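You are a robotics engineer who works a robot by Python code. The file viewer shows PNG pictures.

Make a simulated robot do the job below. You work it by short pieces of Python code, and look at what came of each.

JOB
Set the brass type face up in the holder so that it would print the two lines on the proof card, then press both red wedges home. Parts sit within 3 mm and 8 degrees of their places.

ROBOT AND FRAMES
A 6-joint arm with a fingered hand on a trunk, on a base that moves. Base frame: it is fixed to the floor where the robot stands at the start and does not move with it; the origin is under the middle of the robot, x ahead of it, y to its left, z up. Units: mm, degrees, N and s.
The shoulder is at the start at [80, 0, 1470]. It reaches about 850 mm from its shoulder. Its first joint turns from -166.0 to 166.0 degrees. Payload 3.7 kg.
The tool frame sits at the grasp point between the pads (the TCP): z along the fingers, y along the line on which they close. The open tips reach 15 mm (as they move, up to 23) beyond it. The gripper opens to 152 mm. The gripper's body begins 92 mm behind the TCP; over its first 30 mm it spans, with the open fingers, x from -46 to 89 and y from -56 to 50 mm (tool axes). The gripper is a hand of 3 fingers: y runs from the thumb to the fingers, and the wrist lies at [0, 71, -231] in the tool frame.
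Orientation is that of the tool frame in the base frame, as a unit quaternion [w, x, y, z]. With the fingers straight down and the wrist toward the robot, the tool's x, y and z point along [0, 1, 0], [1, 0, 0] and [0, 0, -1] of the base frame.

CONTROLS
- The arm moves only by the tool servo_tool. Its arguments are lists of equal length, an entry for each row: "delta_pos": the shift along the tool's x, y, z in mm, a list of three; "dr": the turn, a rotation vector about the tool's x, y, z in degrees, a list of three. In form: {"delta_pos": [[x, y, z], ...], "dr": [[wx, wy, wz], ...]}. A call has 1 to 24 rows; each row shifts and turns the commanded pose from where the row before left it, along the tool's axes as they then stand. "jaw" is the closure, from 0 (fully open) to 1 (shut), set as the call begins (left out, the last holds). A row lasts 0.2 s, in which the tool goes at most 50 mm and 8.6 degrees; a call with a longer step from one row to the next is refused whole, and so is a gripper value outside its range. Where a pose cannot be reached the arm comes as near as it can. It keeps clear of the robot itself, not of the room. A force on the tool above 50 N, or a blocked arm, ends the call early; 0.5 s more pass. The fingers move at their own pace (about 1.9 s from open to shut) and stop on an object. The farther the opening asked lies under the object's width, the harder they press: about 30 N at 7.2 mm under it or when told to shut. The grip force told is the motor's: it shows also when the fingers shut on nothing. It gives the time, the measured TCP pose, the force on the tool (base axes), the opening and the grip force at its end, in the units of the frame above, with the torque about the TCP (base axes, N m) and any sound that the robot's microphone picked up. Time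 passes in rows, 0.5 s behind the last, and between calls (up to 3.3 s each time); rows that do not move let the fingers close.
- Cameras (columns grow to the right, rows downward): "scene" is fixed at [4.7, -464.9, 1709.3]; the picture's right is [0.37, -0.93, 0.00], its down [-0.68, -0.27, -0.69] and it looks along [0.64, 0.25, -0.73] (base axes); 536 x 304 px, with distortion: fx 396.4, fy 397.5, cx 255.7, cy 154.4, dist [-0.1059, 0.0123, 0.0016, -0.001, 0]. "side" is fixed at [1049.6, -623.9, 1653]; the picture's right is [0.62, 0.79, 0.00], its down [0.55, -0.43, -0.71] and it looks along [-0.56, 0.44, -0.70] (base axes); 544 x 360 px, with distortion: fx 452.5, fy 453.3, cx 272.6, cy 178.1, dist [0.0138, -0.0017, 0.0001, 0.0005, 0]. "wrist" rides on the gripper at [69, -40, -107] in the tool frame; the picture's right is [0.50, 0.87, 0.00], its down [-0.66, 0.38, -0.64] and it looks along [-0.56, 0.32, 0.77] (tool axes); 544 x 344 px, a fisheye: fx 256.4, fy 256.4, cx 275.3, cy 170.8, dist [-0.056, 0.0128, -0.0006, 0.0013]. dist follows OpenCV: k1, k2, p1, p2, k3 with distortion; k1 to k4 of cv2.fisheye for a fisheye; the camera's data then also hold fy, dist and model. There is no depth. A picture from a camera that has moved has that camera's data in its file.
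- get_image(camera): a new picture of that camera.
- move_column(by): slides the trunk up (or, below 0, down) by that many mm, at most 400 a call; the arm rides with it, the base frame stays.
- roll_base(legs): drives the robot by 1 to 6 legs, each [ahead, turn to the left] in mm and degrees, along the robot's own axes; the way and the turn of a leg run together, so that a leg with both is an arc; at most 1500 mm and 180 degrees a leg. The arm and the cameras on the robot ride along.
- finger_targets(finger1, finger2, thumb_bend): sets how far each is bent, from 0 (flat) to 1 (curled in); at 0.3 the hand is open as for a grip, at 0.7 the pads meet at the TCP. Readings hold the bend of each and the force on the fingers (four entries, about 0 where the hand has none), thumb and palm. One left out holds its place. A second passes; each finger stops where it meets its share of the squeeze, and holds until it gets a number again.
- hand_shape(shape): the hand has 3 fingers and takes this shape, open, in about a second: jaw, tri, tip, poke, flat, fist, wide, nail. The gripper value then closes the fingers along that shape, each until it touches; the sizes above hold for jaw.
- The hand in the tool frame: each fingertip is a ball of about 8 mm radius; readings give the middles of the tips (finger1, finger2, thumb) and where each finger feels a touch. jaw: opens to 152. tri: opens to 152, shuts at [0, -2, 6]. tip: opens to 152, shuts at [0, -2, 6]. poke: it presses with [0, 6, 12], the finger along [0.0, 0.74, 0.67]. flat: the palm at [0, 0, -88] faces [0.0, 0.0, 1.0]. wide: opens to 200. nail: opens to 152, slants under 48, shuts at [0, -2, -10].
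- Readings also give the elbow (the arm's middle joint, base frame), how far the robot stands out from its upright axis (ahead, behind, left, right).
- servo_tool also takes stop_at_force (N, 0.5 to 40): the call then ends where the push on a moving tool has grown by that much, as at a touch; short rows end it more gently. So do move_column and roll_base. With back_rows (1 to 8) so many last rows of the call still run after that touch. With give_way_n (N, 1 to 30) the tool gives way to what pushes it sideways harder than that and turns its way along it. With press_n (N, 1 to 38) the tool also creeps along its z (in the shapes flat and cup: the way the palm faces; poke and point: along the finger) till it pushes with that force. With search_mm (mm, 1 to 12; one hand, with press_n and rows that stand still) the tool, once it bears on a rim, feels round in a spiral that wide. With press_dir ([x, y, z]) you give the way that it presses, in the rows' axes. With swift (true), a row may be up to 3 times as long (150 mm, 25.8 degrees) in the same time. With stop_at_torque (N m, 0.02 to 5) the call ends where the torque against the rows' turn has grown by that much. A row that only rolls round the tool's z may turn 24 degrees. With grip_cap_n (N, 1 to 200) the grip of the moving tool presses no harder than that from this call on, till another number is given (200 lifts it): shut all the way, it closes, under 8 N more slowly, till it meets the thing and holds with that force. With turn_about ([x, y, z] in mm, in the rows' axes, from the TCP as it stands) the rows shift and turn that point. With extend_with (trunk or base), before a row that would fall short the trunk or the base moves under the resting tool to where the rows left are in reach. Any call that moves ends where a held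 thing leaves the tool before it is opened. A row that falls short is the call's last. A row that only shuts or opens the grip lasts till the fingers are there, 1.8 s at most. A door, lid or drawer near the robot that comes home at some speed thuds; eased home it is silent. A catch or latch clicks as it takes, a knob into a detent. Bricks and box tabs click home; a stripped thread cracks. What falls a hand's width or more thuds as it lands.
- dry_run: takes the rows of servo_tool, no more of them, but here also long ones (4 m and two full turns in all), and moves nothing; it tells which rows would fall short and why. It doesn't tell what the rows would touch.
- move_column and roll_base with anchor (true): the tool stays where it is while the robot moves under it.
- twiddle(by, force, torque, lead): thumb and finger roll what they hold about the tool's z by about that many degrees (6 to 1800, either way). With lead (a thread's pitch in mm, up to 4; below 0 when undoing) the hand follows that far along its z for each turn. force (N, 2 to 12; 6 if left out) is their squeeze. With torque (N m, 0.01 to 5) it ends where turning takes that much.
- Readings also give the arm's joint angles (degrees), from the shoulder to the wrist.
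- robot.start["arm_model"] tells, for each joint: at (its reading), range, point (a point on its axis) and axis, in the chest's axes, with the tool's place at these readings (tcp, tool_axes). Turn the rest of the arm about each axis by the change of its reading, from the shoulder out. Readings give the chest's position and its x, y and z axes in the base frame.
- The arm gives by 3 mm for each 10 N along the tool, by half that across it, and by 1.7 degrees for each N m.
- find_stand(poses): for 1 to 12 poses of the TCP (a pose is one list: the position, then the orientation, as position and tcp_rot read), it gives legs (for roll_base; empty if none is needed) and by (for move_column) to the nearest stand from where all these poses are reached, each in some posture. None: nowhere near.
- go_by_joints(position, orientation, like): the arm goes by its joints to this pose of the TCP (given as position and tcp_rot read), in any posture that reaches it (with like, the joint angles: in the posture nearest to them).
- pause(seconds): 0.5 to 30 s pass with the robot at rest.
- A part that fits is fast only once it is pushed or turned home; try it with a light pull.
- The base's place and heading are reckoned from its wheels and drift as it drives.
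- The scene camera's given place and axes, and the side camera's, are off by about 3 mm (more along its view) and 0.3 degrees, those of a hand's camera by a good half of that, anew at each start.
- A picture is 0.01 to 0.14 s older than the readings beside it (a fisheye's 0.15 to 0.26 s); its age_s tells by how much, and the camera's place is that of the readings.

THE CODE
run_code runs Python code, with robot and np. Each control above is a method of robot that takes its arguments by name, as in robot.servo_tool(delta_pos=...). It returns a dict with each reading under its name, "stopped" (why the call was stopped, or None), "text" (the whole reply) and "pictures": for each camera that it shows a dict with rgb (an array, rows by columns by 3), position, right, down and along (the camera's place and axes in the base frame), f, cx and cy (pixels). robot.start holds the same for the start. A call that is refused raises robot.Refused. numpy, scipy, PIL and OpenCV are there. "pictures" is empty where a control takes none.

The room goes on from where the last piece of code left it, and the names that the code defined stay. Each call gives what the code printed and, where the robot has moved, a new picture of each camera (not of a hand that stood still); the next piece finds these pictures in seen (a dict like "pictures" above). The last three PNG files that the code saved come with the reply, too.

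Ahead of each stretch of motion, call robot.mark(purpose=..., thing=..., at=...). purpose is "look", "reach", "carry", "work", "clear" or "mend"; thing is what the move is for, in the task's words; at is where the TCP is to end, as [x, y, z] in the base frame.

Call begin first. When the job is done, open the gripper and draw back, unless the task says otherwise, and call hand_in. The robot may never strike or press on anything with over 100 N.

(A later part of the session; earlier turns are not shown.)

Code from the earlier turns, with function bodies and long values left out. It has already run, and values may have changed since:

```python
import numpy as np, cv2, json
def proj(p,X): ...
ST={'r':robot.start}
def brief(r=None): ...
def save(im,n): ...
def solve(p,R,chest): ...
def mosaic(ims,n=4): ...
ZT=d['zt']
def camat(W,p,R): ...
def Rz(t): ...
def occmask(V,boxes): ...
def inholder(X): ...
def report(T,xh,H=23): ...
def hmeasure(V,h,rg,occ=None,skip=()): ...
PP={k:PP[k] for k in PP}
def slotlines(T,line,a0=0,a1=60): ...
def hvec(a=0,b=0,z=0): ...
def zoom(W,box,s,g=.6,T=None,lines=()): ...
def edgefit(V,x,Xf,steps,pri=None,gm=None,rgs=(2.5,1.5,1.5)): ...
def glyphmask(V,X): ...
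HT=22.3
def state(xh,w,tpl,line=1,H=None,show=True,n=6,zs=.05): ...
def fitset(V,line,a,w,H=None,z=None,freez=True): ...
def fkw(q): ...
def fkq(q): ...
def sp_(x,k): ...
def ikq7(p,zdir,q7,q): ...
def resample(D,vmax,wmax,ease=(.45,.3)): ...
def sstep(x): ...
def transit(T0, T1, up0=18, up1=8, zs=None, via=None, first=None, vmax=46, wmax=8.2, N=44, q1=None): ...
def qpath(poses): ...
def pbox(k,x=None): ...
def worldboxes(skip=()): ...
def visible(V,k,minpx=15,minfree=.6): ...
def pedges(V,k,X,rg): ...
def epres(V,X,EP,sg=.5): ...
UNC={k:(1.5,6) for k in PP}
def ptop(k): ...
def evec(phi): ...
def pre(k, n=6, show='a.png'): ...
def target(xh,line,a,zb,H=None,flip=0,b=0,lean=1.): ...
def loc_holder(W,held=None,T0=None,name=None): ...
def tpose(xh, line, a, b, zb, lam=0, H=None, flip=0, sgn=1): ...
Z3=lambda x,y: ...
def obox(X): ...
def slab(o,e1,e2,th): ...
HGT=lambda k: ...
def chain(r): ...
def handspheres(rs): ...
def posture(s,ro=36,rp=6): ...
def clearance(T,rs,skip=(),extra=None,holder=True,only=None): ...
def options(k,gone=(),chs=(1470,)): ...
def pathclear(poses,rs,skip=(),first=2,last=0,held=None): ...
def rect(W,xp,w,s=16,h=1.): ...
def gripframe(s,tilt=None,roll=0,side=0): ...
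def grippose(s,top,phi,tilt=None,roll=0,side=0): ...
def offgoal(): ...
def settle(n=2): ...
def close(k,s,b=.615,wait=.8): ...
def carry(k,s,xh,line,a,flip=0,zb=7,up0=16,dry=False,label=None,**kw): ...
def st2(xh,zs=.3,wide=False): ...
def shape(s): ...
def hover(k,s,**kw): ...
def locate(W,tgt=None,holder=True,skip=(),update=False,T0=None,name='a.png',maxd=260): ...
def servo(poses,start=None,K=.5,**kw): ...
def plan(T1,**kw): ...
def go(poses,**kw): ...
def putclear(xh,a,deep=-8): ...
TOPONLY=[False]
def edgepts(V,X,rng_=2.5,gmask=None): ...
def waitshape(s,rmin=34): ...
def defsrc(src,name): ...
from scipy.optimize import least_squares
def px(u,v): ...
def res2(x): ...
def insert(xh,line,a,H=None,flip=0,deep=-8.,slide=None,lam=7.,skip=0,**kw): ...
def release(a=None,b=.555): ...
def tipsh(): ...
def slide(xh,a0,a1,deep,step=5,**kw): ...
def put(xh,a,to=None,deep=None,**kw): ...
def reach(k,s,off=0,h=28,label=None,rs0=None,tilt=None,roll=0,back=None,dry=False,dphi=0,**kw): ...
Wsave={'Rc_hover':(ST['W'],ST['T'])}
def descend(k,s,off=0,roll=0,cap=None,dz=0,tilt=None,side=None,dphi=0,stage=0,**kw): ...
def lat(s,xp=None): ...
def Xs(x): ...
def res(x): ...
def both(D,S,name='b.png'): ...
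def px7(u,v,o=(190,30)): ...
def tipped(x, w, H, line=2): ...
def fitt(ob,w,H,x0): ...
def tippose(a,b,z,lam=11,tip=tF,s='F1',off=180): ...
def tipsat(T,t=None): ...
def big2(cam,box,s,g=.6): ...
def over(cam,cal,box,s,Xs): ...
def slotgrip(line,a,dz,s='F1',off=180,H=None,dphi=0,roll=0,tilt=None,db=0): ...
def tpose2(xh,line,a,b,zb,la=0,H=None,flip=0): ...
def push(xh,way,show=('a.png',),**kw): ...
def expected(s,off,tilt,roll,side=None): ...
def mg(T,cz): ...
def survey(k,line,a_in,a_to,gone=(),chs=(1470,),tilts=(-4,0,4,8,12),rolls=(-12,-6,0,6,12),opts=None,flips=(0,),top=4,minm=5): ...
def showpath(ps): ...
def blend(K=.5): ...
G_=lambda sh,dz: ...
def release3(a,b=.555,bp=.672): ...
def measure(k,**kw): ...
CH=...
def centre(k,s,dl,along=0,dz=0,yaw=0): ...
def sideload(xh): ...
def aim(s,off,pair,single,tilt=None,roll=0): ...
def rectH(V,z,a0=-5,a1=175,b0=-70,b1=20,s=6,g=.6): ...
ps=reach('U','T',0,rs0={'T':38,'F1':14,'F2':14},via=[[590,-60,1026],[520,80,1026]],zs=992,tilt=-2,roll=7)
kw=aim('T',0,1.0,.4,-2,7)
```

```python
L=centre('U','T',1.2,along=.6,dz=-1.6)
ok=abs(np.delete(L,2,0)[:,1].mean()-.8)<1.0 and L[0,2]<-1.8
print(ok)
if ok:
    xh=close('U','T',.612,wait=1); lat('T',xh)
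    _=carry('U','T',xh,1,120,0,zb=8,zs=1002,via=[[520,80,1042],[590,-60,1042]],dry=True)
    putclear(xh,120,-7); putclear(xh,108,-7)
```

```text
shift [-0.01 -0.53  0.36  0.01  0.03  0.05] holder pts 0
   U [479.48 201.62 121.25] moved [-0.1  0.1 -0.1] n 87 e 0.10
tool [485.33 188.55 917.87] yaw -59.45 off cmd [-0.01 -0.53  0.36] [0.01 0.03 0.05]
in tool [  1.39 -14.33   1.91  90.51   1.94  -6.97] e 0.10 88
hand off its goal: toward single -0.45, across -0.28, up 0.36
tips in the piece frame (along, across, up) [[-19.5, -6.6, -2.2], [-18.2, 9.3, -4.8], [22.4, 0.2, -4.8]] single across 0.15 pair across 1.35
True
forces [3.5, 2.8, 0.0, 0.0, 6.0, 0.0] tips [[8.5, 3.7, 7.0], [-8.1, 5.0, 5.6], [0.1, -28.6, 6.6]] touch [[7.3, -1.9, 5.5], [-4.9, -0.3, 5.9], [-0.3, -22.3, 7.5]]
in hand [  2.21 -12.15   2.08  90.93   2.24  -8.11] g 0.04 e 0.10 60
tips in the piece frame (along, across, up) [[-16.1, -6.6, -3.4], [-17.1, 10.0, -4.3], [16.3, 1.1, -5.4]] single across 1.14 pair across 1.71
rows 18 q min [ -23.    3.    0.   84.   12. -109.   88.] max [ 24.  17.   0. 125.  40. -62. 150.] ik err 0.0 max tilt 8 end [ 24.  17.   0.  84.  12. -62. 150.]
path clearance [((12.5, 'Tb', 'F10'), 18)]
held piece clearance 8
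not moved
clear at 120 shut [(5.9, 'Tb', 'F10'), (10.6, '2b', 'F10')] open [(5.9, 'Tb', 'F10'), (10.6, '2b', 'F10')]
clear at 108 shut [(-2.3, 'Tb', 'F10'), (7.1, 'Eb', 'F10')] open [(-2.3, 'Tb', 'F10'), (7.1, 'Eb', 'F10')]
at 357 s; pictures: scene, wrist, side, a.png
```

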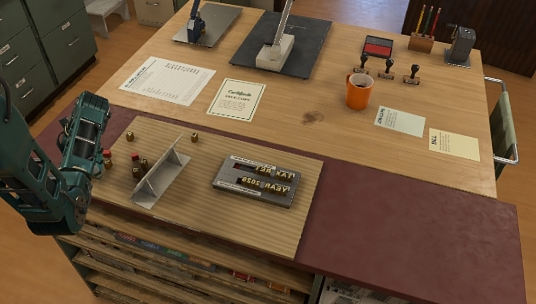

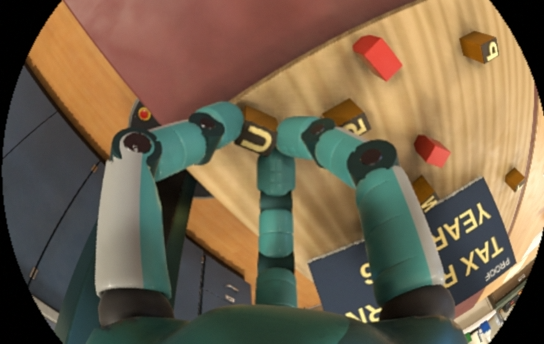

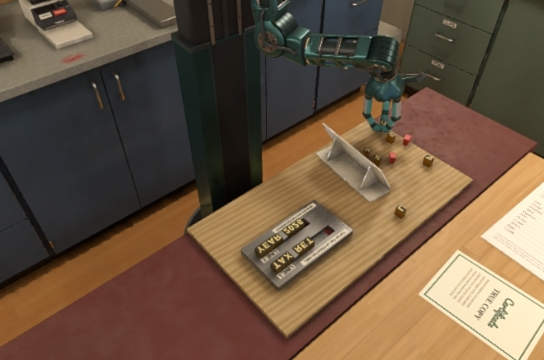

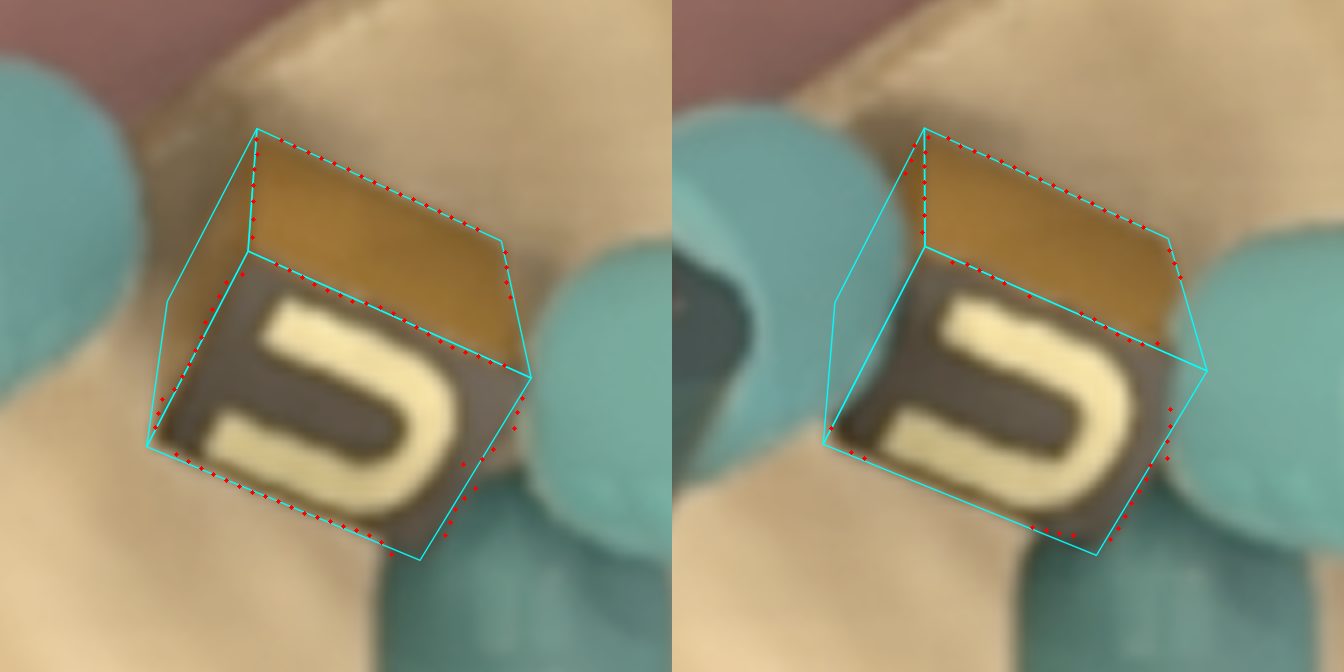

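```python
xh=carry('U','T',xh,1,120,0,zb=8,zs=1002,via=[[520,80,1042],[590,-60,1042]])
```

```text
rows 18 q min [ -23.    3.    0.   84.   12. -109.   88.] max [ 24.  17.   0. 125.  40. -62. 150.] ik err 0.0 max tilt 8 end [ 24.  17.   0.  84.  12. -62. 150.]
path clearance [((12.5, 'Tb', 'F10'), 18)]
held piece clearance 8
forces [3.4, 2.8, 0.0, 0.0, 5.6, 0.1] tips [[8.5, 3.7, 7.0], [-8.1, 5.0, 5.6], [0.1, -28.6, 6.6]] None
loc 241 med px 0.25 shift [-0.86  0.16 -0.6   0.1  -0.01 -0.03]
tool [ 638.37 -188.94  940.56] yaw -178.51 off cmd [-1.84 -0.16 -0.46] [ 0.31 -0.05 -0.17]
in hand [  2.48 -12.31   2.17  91.41   2.59  -9.61] e 0.11 far foot [120.36   8.92   8.02] near foot [120.26 -10.76   7.  ]
top a,b,z [119.62  -2.06  29.77] bottom [120.31  -0.92   7.51] heading 0.3 lean a -1.8 b -2.9
at 362 s; pictures: scene, wrist, side, a.png
```

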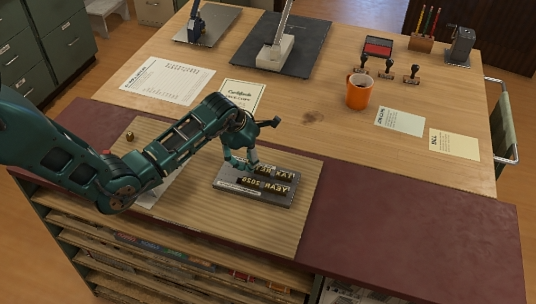

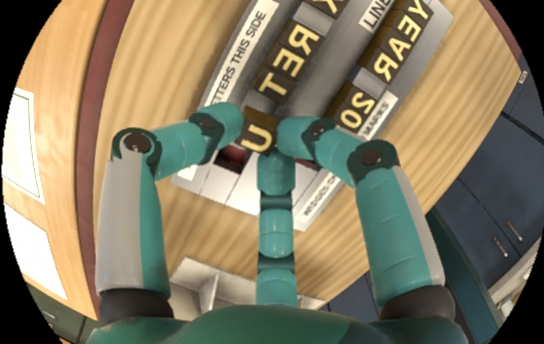

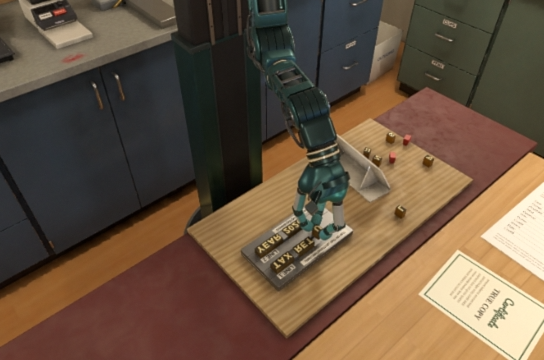

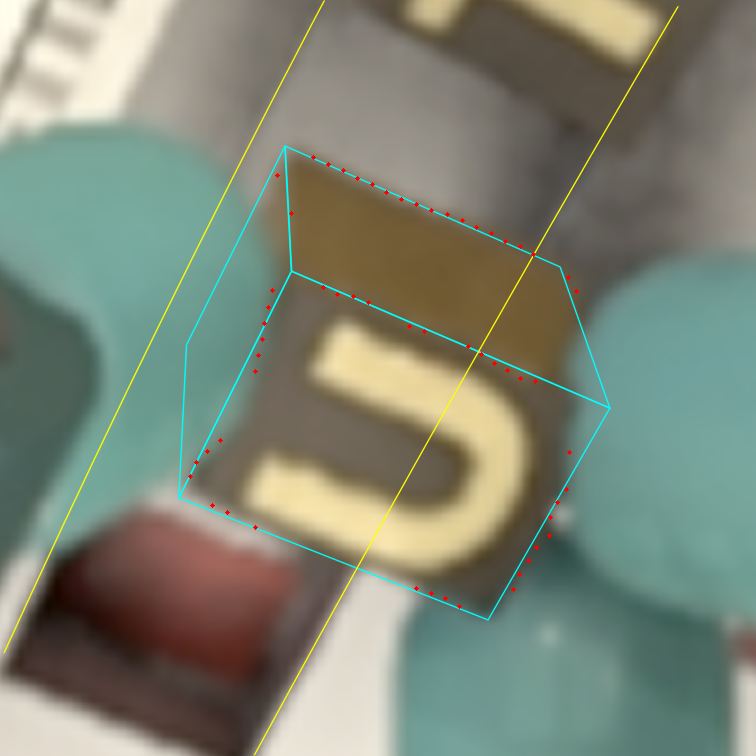

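```python
xh0=xh.copy(); xh=put(xh0,120,deep=-7); print(sideload(xh))
```

```text
deep -7.0
F [2.6, 0.0, -0.3] [3.0, 2.1, 0.0, 0.1, 7.0, 0.1] stopped in row 10: the force on the tool changed by as much as was asked; the commanded pose now lies on the row's line, as far along as the tool got
loc 263 med px 0.25 shift [ 0.09 -0.06 -0.96  0.11  0.08  0.1 ]
tool [ 637.37 -188.02  930.22] yaw -178.66 off cmd [-2.96  0.31  3.59] [ 0.41 -4.55  0.23]
in hand [  2.4  -12.48   2.25  90.97   4.33  -9.49] e 0.14 far foot [120.58   9.42  -1.31] near foot [120.6  -10.17  -3.47]
top a,b,z [120.57  -2.82  19.77] bottom [120.59  -0.37  -2.39] heading -0.1 lean a -0.0 b -6.3
tips [[114.2, -19.0, 15.5], [130.8, -19.9, 14.2], [121.7, 13.5, 15.7]]
NOT IN?
foot [120.6  -0.4  -2.4] side force 2.6
(np.float64(0.7936756178260989), np.float64(2.597022723876012))
at 364 s; pictures: scene, wrist, side, a.png
```

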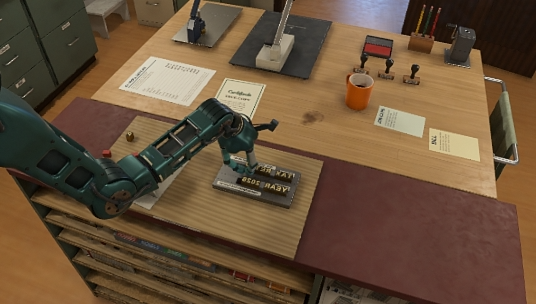

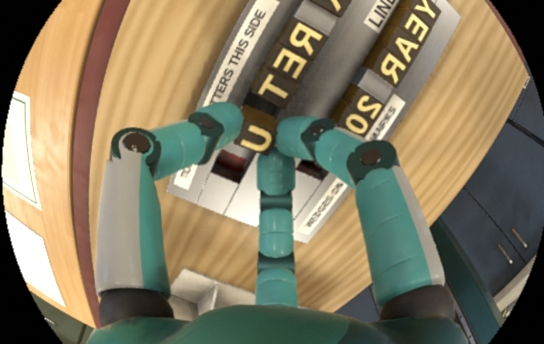

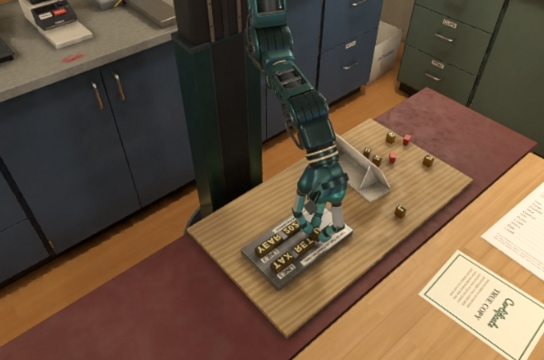

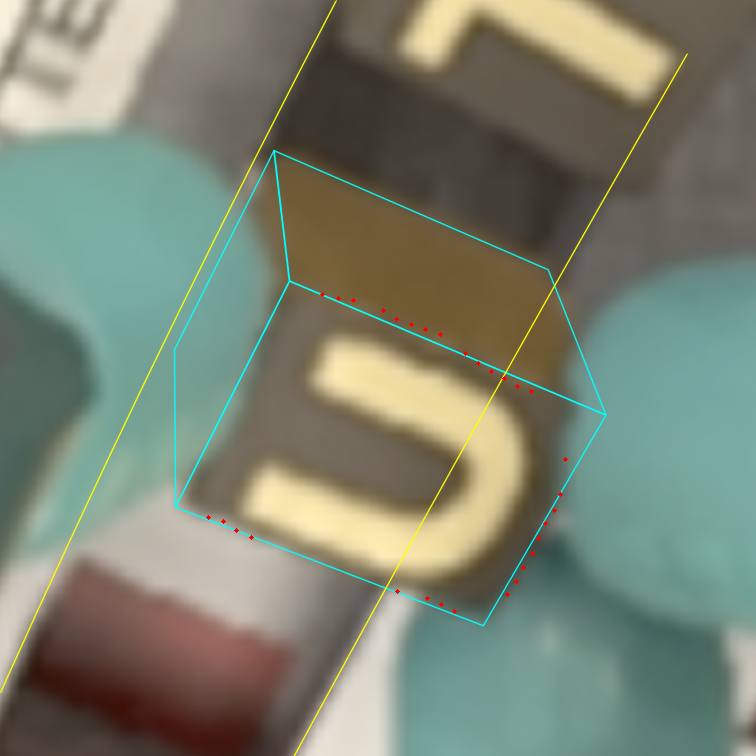

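```python
xx=xh0.copy(); xx[4]=3.2; xx[:3]=xh[:3]
ps=[tpose(xx,1,120,b,z,l,HT,0) for b,z,l in [(.1,-2.8,4.5),(.4,-3.8,3),(.5,-5.2,1.3),(.5,-6.5,0)]]
r=servo(ps+[ps[-1]]*2,stop_at_force=5); print(r['force'],r['finger forces'],r['stopped'])
TOPONLY[0]=True
try: xh=st2(xx,zs=.5); tipsh()
finally: TOPONLY[0]=False
print(sideload(xh))
```

```text
[-0.1, 0.4, -0.1] [3.4, 2.9, 0.0, 0.1, 5.4, 0.0] None
loc 267 med px 0.23 shift [-0.63  0.31 -1.16  0.17 -0.1   0.06]
tool [ 640.53 -186.89  927.84] yaw -179.10 off cmd [-0.37  1.46  0.49] [-0.3  -0.21 -0.14]
in hand [  2.51 -12.38   2.19  90.92   4.    -8.48] e 0.15 far foot [120.68  10.32  -5.69] near foot [120.86  -9.37  -6.02]
top a,b,z [121.33   0.1   16.43] bottom [120.77   0.48  -5.86] heading -0.5 lean a 1.5 b -1.0
tips [[115.1, -16.4, 13.6], [131.8, -17.2, 12.2], [122.1, 15.9, 12.0]]
foot [120.8   0.5  -5.9] side force 0.0
(np.float64(0.4787607042228946), np.float64(0.006756312632539333))
at 366 s; pictures: scene, wrist, side, a.png
```

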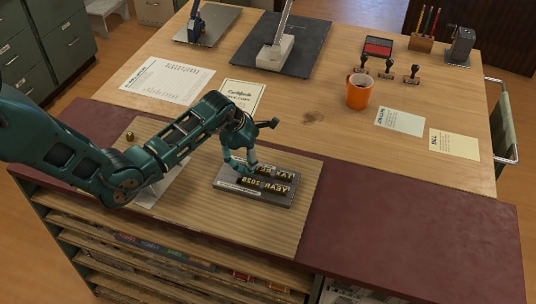

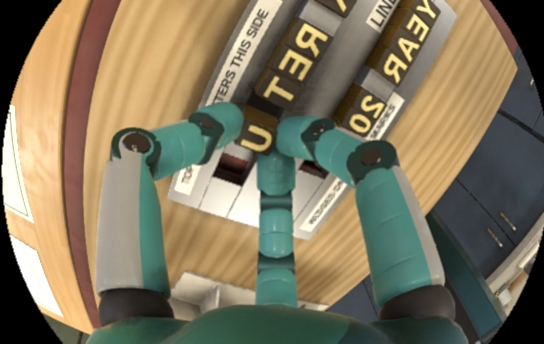

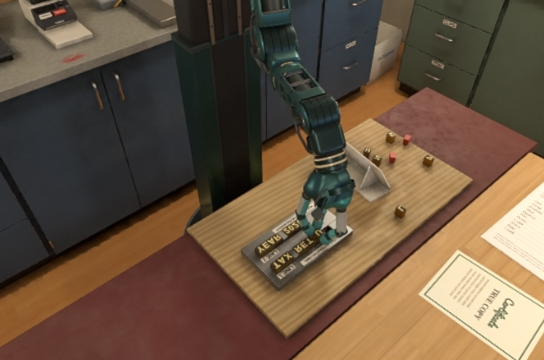

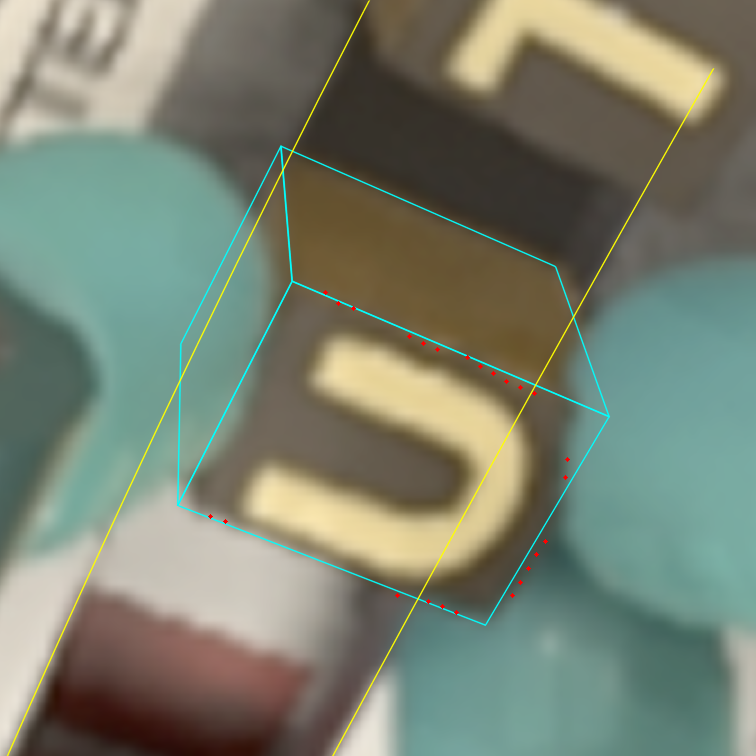

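```python
xx[5]=-9
xh=push(xx,[(118,.4,-7,2),(115,.4,-7,4),(112,.4,-7,4),(109.6,.4,-7,4),(108,.4,-7.2,2.5),(107.3,.4,-7.3,.5)])
V=camat(ST['W'],*ST['T']); save(rectH(V,12,a0=50,a1=165,b0=-22,b1=18,s=9),'c.png')
```

```text
pushed F [-0.1, 3.7, -1.0] [3.8, 3.1, 0.1, 0.0, 5.5, 0.0] None
loc 279 med px 0.26 shift [-1.28  0.35  0.15  0.16  0.    0.13]
tool [ 641.14 -200.26  927.81] yaw -178.99 off cmd [-0.26  0.58  1.26] [ 0.27 -0.01 -0.06]
in hand [  2.06 -12.34   2.25  90.87   3.4   -9.67] e 0.16 far foot [108.49   9.98  -6.06] near foot [108.7   -9.72  -6.14]
top a,b,z [108.42   0.04  16.2 ] bottom [108.59   0.13  -6.1 ] heading -0.6 lean a -0.4 b -0.2
tips [[103.1, -16.6, 13.7], [118.4, -17.3, 12.2], [108.9, 15.9, 11.9]]
at 367 s; pictures: scene, wrist, side, a.png, b.png, c.png
```

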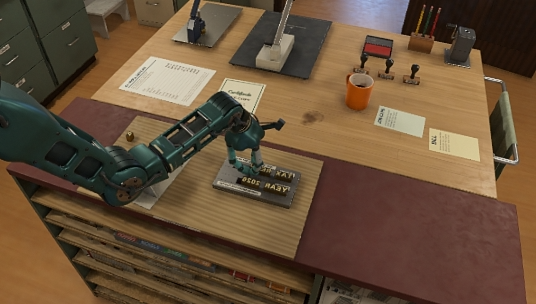

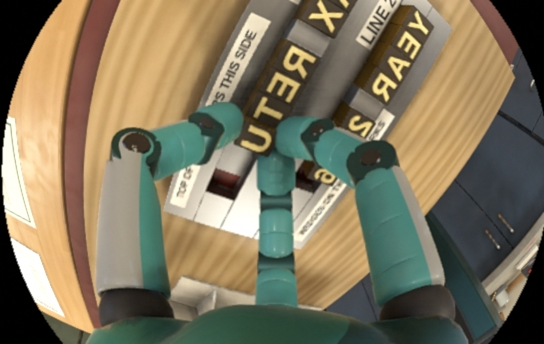

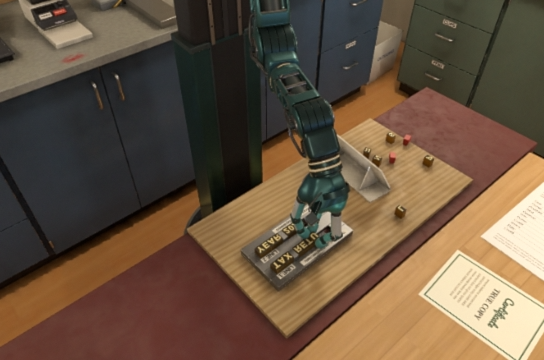

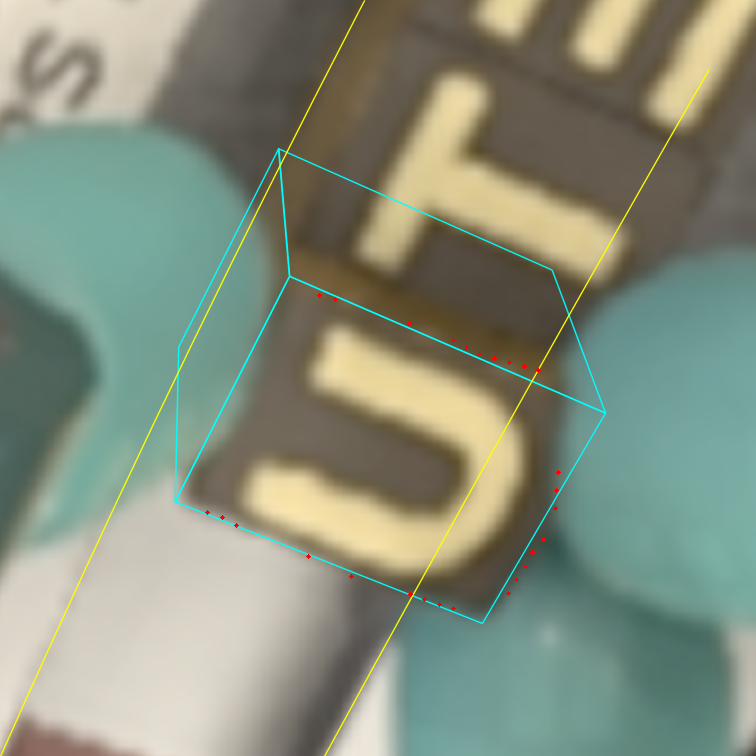

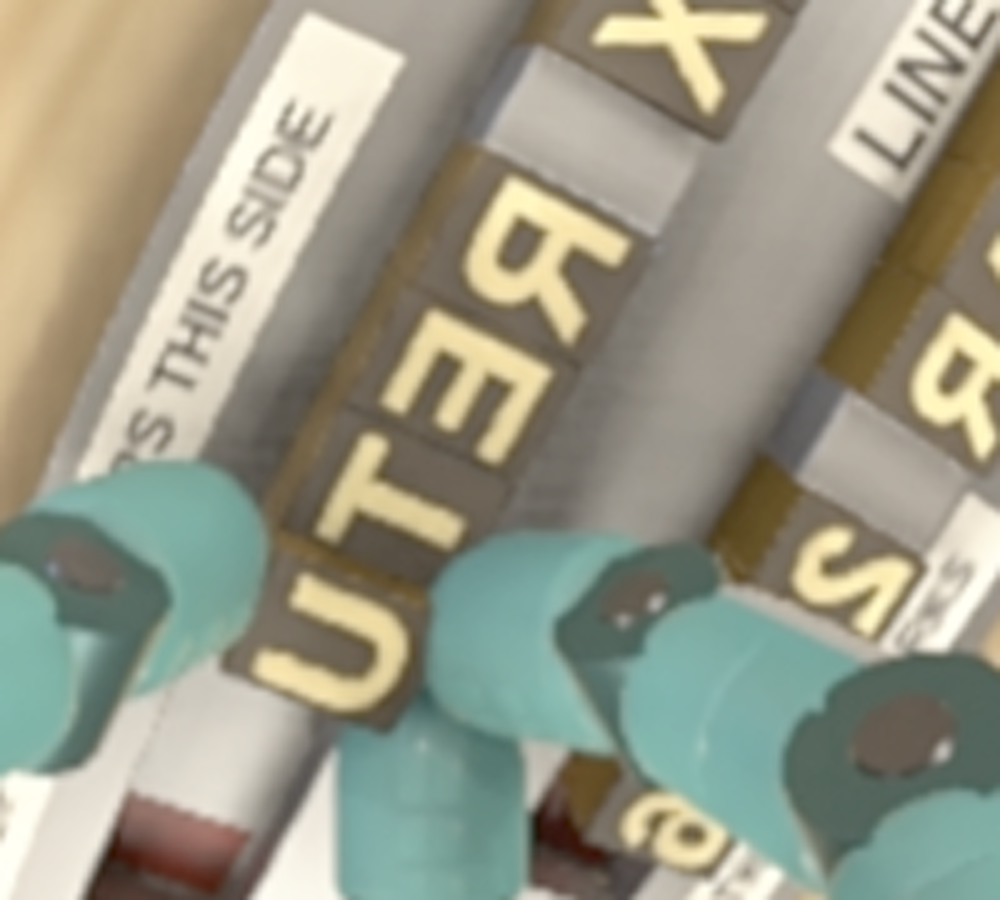

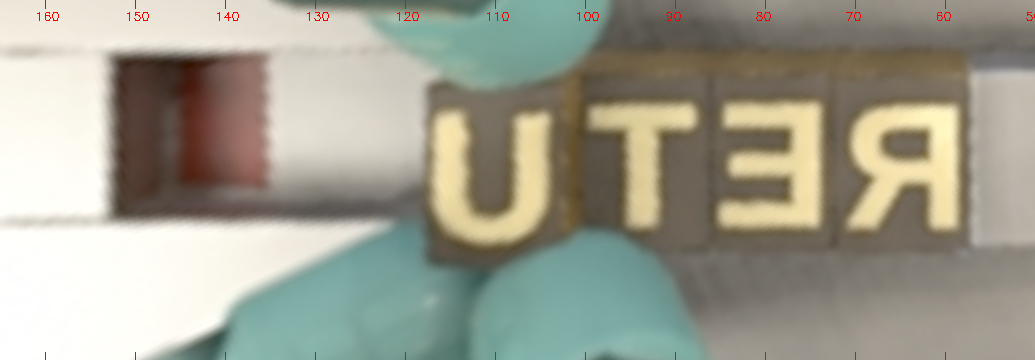

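```python
release3(108.2)
print(list(Wsave))
def wcrop(name,k,s=8,half=34):
    W,T=Wsave[name]; V=camat(W,*T); c=proj(V,pbox(k)).mean(0); x0,y0=int(c[0]-half),int(c[1]-half)
    if x0<0 or y0<0 or x0+2*half>544 or y0+2*half>344: return None
    im=big2(W,[x0,y0,x0+2*half,y0+2*half],s,.8); cv2.putText(im,name+' '+k,(3,14),0,.5,(255,255,255),1); return im
ims=[wcrop(n,k,5) for k in ('w1','w2') for n in Wsave]; ims=[i for i in ims if i is not None]
print(len(ims)); save(mosaic(ims,5),'a.png')
```

```text
released [0.0, 0.0, 0.0, 0.0, 0.0, 0.0] [[11.7, 6.8, 7.2], [-12.3, 6.9, 5.6], [0.1, -37.1, 6.5]] [0.0, -0.6, -0.2]
['Rc_hover', 'Rc_down', '0_hover', 'X_hover', 'Ra_view', '6_hover', 'Tb_hover', 'U_hover', 'U_down']
14
at 368 s; pictures: scene, wrist, side, a.png
```

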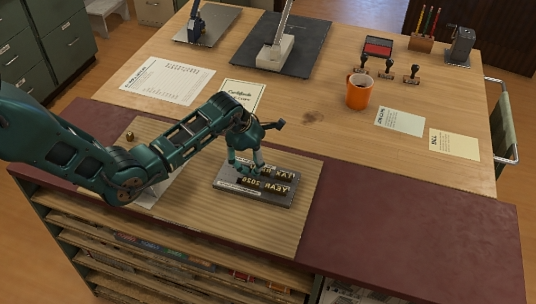

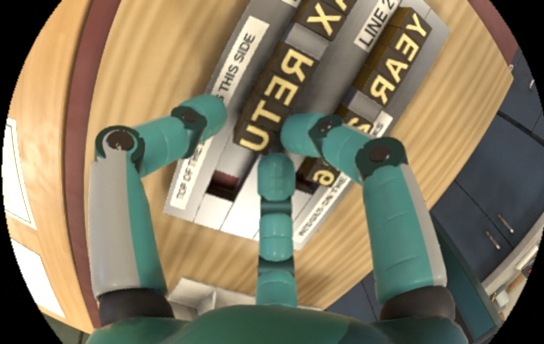

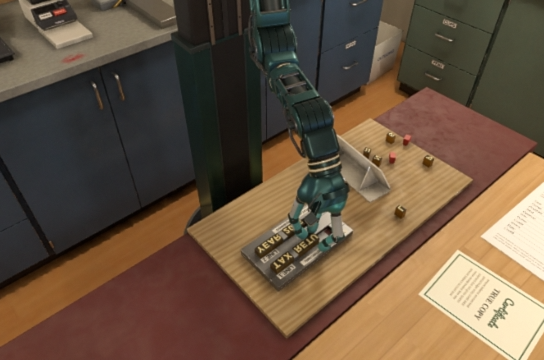

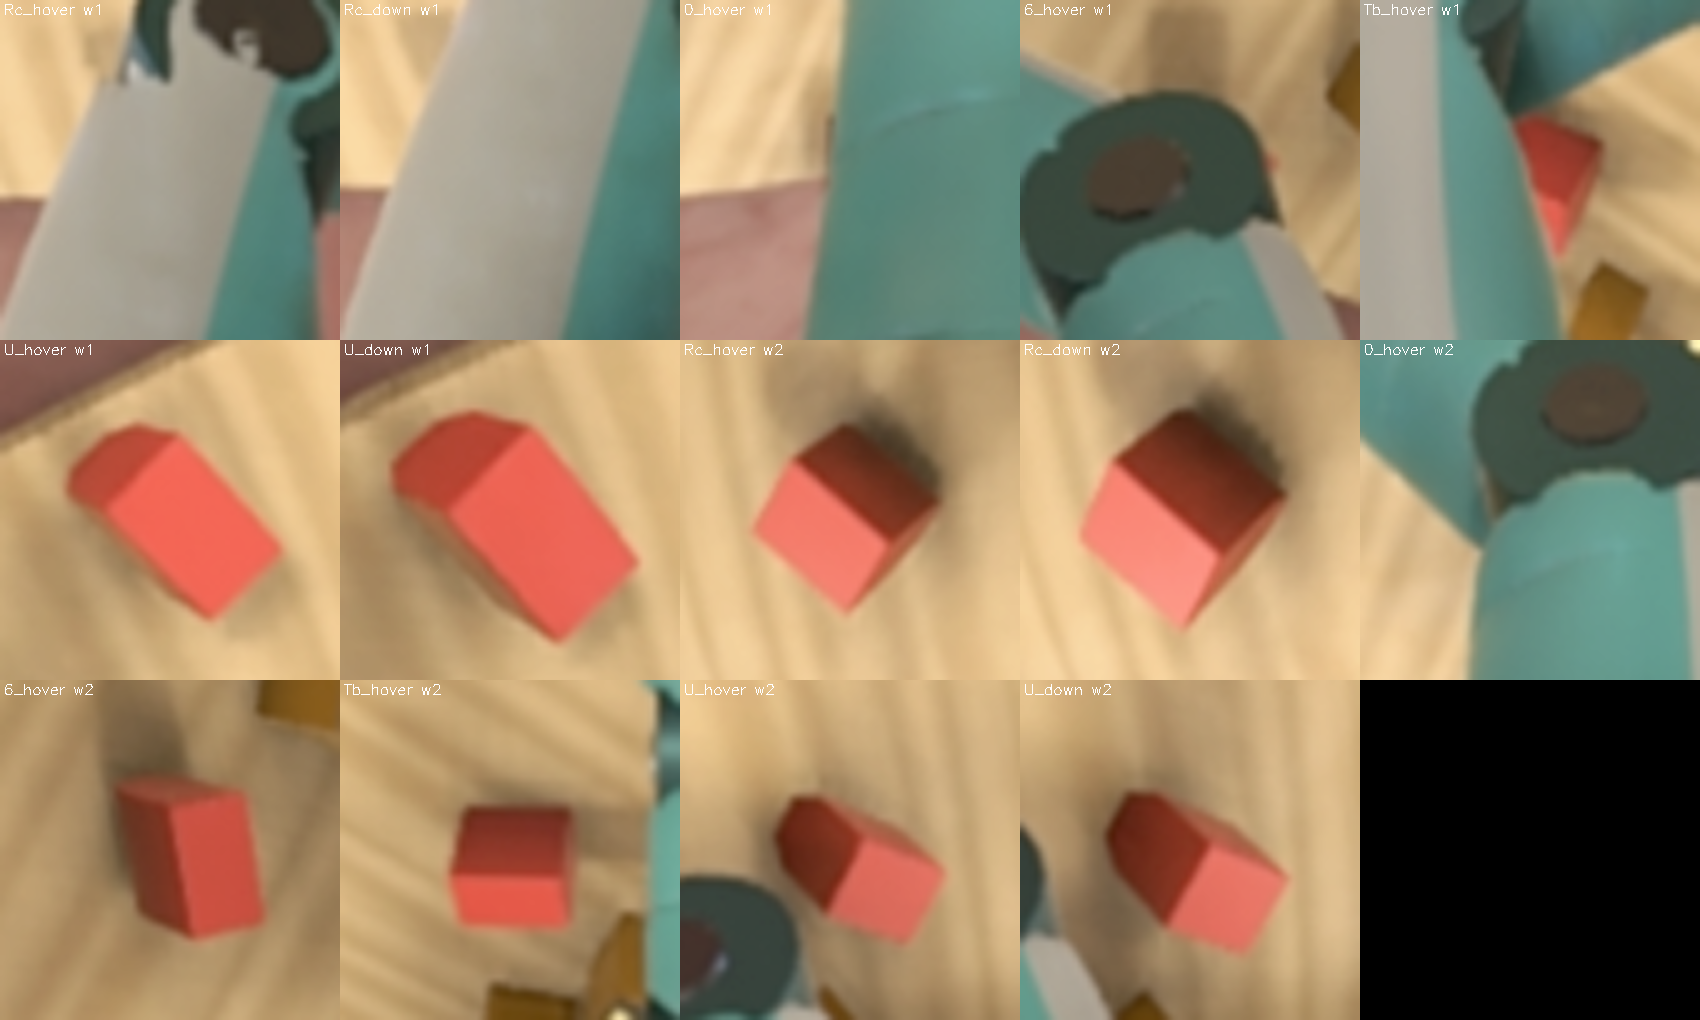

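```python
ims=[]
for n,k in [('U_hover','w1'),('U_down','w1'),('U_down','w2'),('Rc_down','w2'),('6_hover','w2'),('Tb_hover','w2')]:
    W,T=Wsave[n]; V=camat(W,*T); c=proj(V,pbox(k)).mean(0); h=30; x0,y0=int(c[0]-h),int(c[1]-h)
    im=big2(W,[x0,y0,x0+2*h,y0+2*h],9,.8); cv2.putText(im,'%s %s %d %d'%(n,k,x0,y0),(3,14),0,.5,(255,255,255),1); ims.append(im); print(n,k,x0,y0,V['position'].round(0))
save(mosaic(ims,3),'a.png')
```

```text
U_hover w1 322 22 [ 515.  255. 1055.]
U_down w1 343 27 [ 511.  254. 1032.]
U_down w2 398 118 [ 511.  254. 1032.]
Rc_down w2 62 83 [ 478.   74. 1027.]
6_hover w2 384 27 [ 685.  158. 1064.]
Tb_hover w2 201 192 [ 731.  212. 1054.]
at 368 s; pictures: a.png
```

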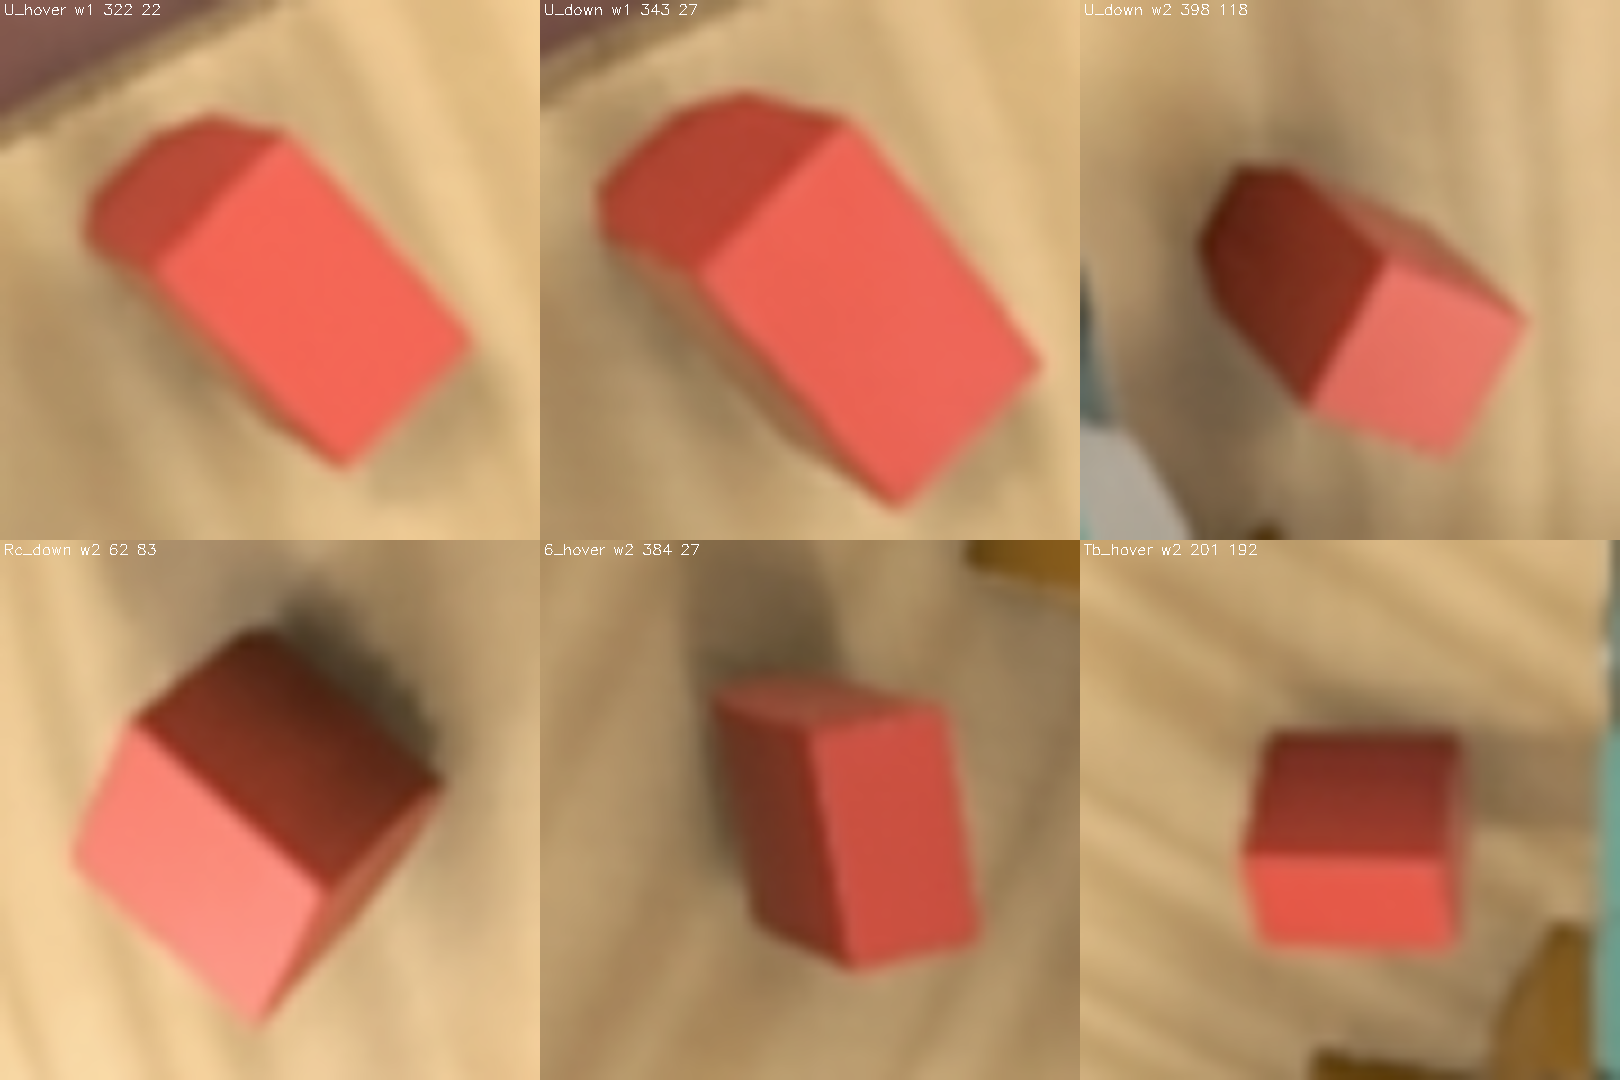

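```python
ZB=ZT-HT
pk=[('U_down','w1',343,27,dict(t=[(308,118),(503,365),(357,512),(158,272)],k=[(208,91),(62,235),(250,442)],f=[(138,110),(58,190)])),
('U_hover','w1',322,22,dict(t=[(287,131),(474,343),(344,472),(153,267)],k=[(213,113),(84,238)],f=[(155,133),(88,200)])),
('U_down','w2',398,118,dict(t=[(308,257),(450,320),(370,463),(228,408)],k=[(212,167),(135,300),(348,226)],f=[(160,164),(120,243)])),
('Rc_down','w2',62,83,dict(t=[(133,180),(326,353),(258,488),(70,320)],k=[(243,92),(443,245)],f=[])),
('6_hover','w2',384,27,dict(t=[(270,193),(405,165),(442,402),(313,433)],k=[(172,157),(212,375)],f=[])),
('Tb_hover','w2',201,192,dict(t=[(160,315),(365,318),(378,412),(180,406)],k=[],f=[]))]
def wpts(x,sh):
    L,wt,wk,wb,H,hk=sh; o={}
    for n,w,z in (('t',wt,H),('k',wk,hk),('f',wb,0)):
        o[n]=np.array([[sx*L/2,sy*w/2,z] for sx,sy in((1,1),(1,-1),(-1,-1),(-1,1))])@Rz(x[2]).T+[x[0],x[1],ZB]
    return o
def rw(z):
    R_=[]
    for i,(n,k,x0,y0,d) in enumerate(pk):
        W,T=Wsave[n]; V=camat(W,T[0]+z[12+3*i:15+3*i],T[1]); o=wpts(z[:3] if k=='w1' else z[3:6],z[6:12])
        for g,ls in d.items():
            uv=proj(V,o[g])
            for p in ls:
                q=np.array([x0,y0])+(np.array(p)+.5)/9-.5; j=np.linalg.norm(uv-q,axis=1).argmin(); R_.append((uv[j]-q)/.4)
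    return np.r_[np.ravel(R_),z[12:]/.5]
z=np.r_[PP['w1'],PP['w2'],20,14,14,9,22,6,np.zeros(18)]
s_=least_squares(rw,z,loss='soft_l1'); z=s_.x; print(z[:6].round(2),'L,wt,wk,wb,H,hk',z[6:12].round(2),z[12:].round(1)); print(np.abs(s_.fun[:-18]*.4).round(1))
ims=[]
for i,(n,k,x0,y0,d) in enumerate(pk):
    W,T=Wsave[n]; V=camat(W,T[0]+z[12+3*i:15+3*i],T[1]); im=big2(W,[x0,y0,x0+60,y0+60],9,.8); o={g:((proj(V,X)-[x0,y0]+.5)*9-.5).astype(int) for g,X in wpts(z[:3] if k=='w1' else z[3:6],z[6:12]).items()}
    for j in range(4):
        for g in 'tkf': cv2.line(im,tuple(o[g][j]),tuple(o[g][(j+1)%4]),(0,255,255),1)
        cv2.line(im,tuple(o['t'][j]),tuple(o['k'][j]),(0,255,255),1); cv2.line(im,tuple(o['f'][j]),tuple(o['k'][j]),(0,255,255),1)
    ims.append(im)
save(mosaic(ims,3),'a.png'); ZW=z.copy()
```

```text
[557.89 205.66 -71.22 579.88 124.54 -46.54] L,wt,wk,wb,H,hk [19.51 13.5  13.49  7.63 20.53  5.49] [-0.1  0.1 -0.   0.1 -0.1  0.   0.2  0.5 -0.1 -0.4 -0.2 -0.2  0.1  0.  -0.2  0.  -0.2 -0. ]
[0.7 0.4 0.1 0.  0.  0.2 0.2 0.3 0.5 0.  0.3 0.5 0.1 0.2 0.  0.  0.1 0.4 0.5 0.4 0.  0.2 0.1 0.1 0.  0.4 0.3 0.1 0.1 0.  0.2 0.2 0.1 0.  0.3 0.4 0.1
 0.1 0.1 0.7 0.1 0.1 0.2 0.3 0.1 0.5 0.5 0.1 0.1 0.1 0.2 0.2 0.3 0.3 0.4 0.  0.3 0.1 0.  0.1 0.4 0.7 1.1 0.4 0.1 0.3 0.  0.  0.3 0.3 0.3 0.2 0.  0.6
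 0.3 1.3 0.1 0.1 0.3 0.4 0.  0.2 0.4 0.2]
at 368 s; pictures: a.png
```

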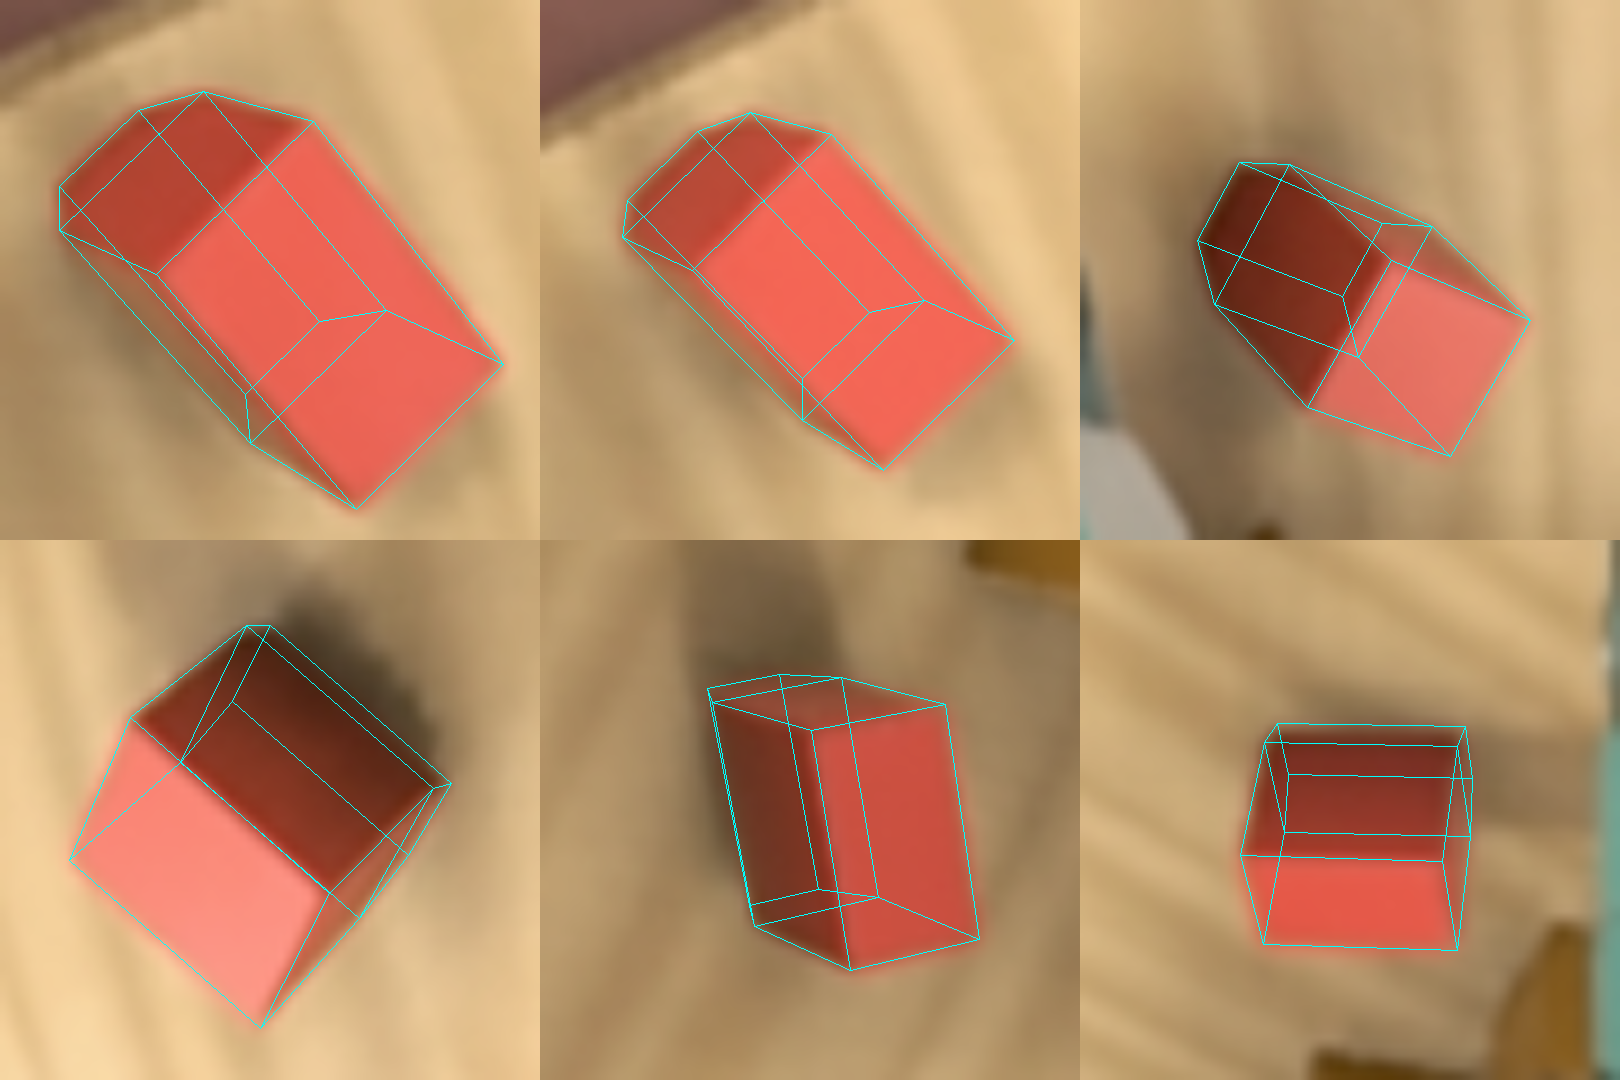

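```python
PP['w1']=list(ZW[:3]); PP['w2']=list(ZW[3:6]); UNC['w1']=UNC['w2']=(.5,1.5)
print(aim('F1',180,1.5,.8,4,0))
for tl in (0,2,4):
    T=grippose('F1',ptop('Rb'),PP['Rb'][2]+180,tl,0,-1); print(tl,clearance(T,posture('F1'),('Rb',))[:3],[clearance((T[0]+[0,0,h],T[1]),{'T':37,'F1':14,'F2':14},('Rb',))[:2] for h in (28,50,70)])
ps=reach('Rb','F1',180,rs0={'T':38,'F1':14,'F2':14},via=[[590,-70,1028],[535,60,1034]],zs=1000,tilt=2,dry=True)
print(np.array([p for p,R in ps]).round(0))
```

```text
{'side': np.float64(-1.6924176998956395), 'dphi': np.float64(0.5603162325697465), 'tilt': 4, 'roll': 0}
0 [(9.6, 'card', 'F10'), (10.8, 'N', 'F10'), (25.1, 'w2', 'T1')] [[(24.3, 'N', 'F10'), (26.5, 'w2', 'T0')], [(42.4, 'N', 'F10'), (44.6, 'w2', 'T0')], [(54.8, 'card', 'F11'), (60.8, 'N', 'F10')]]
2 [(9.8, 'card', 'F10'), (10.8, 'N', 'F10'), (24.8, 'w2', 'T1')] [[(24.3, 'N', 'F10'), (25.6, 'w2', 'T0')], [(42.4, 'N', 'F10'), (43.5, 'w2', 'T0')], [(55.6, 'card', 'F11'), (60.8, 'N', 'F10')]]
4 [(10.2, 'card', 'F10'), (10.8, 'N', 'F10'), (24.6, 'w2', 'T1')] [[(24.4, 'N', 'F10'), (24.7, 'w2', 'T0')], [(42.4, 'N', 'F10'), (42.4, 'w2', 'T0')], [(56.3, 'card', 'F11'), (60.7, 'w2', 'T0')]]
rows 12 q min [-10.  -2.   0.  79.   9. -95. 134.] max [ 24.  20.   0. 123.  27. -62. 150.] ik err 0.0 max tilt 10 end [-10.  -2.   0. 110.  27. -80. 134.]
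path clearance [((14.8, 'Rb', 'F10'), 12)]
not moved
[[ 641. -200.  934.]
 [ 640. -197.  965.]
 [ 630. -172.  998.]
 [ 615. -135. 1014.]
 [ 600.  -96. 1022.]
 [ 584.  -56. 1026.]
 [ 567.  -16. 1029.]
 [ 551.   24. 1029.]
 [ 536.   63. 1022.]
 [ 526.   93.  994.]
 [ 524.   99.  953.]
 [ 524.   99.  946.]
 [ 524.   99.  946.]
 [ 524.   99.  946.]
 [ 524.   99.  946.]]
at 368 s; pictures: none, as the robot has not moved
```

```python
ps=reach('Rb','F1',180,rs0={'T':38,'F1':14,'F2':14},via=[[590,-70,1028],[535,60,1034]],zs=1000,tilt=3,h=30)
hover('Rb','F1'); waitshape('F1')
Wsave['Rb_hover']=(ST['W'],ST['T'])
```

```text
rows 12 q min [-10.  -2.   0.  79.   9. -95. 134.] max [ 23.  20.   0. 123.  26. -62. 150.] ik err 0.0 max tilt 10 end [-10.  -2.   0. 111.  26. -80. 134.]
path clearance [((16.8, 'Rb', 'F10'), 12)]
t 371.5 pos [526.6, 97.9, 944.7] yaw -122.7 z [ 0.02 -0.05 -1.  ] F [-0.4, 0.3, 0.0] w 30.0 ff 0.0 stop None
   q [-10.0, -1.8, 0.0, 110.4, 25.9, -80.2, 133.8] tips [[11.8, 6.6, 7.6], [-12.3, 6.9, 5.6], [0.1, -37.1, 6.5]] bend [0.67, 0.67, 0.55] [0.1, 0.1, 0.0, 0.1, 0.0, 0.0]
tips [[31.3, 18.1, 5.9], [-7.5, 4.6, 5.6], [0.3, -9.5, 5.9]]
shift [-0.21 -0.58  0.59 -0.01 -0.04  0.01] holder pts 20
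   N [565.23  84.27  18.66] moved [ 0.1 -0.3 -0.4] n 60 e 0.07
   5 [526.43 179.07   4.  ] moved [-0.1  0.4 -0.7] n 55 e 0.14
   Rb [530.12  86.59 118.55] moved [ 0.1 -0.1  1.3] n 79 e 0.10
tool [525.7   96.56 946.14] yaw -122.68 off cmd [ 2.12 -2.68 -1.28] [-0.33  0.14  0.06]
tips [[31.3, 18.1, 5.9], [-7.5, 4.6, 5.6], [0.3, -9.5, 5.9]]
at 374 s; pictures: scene, wrist, side, a.png
```

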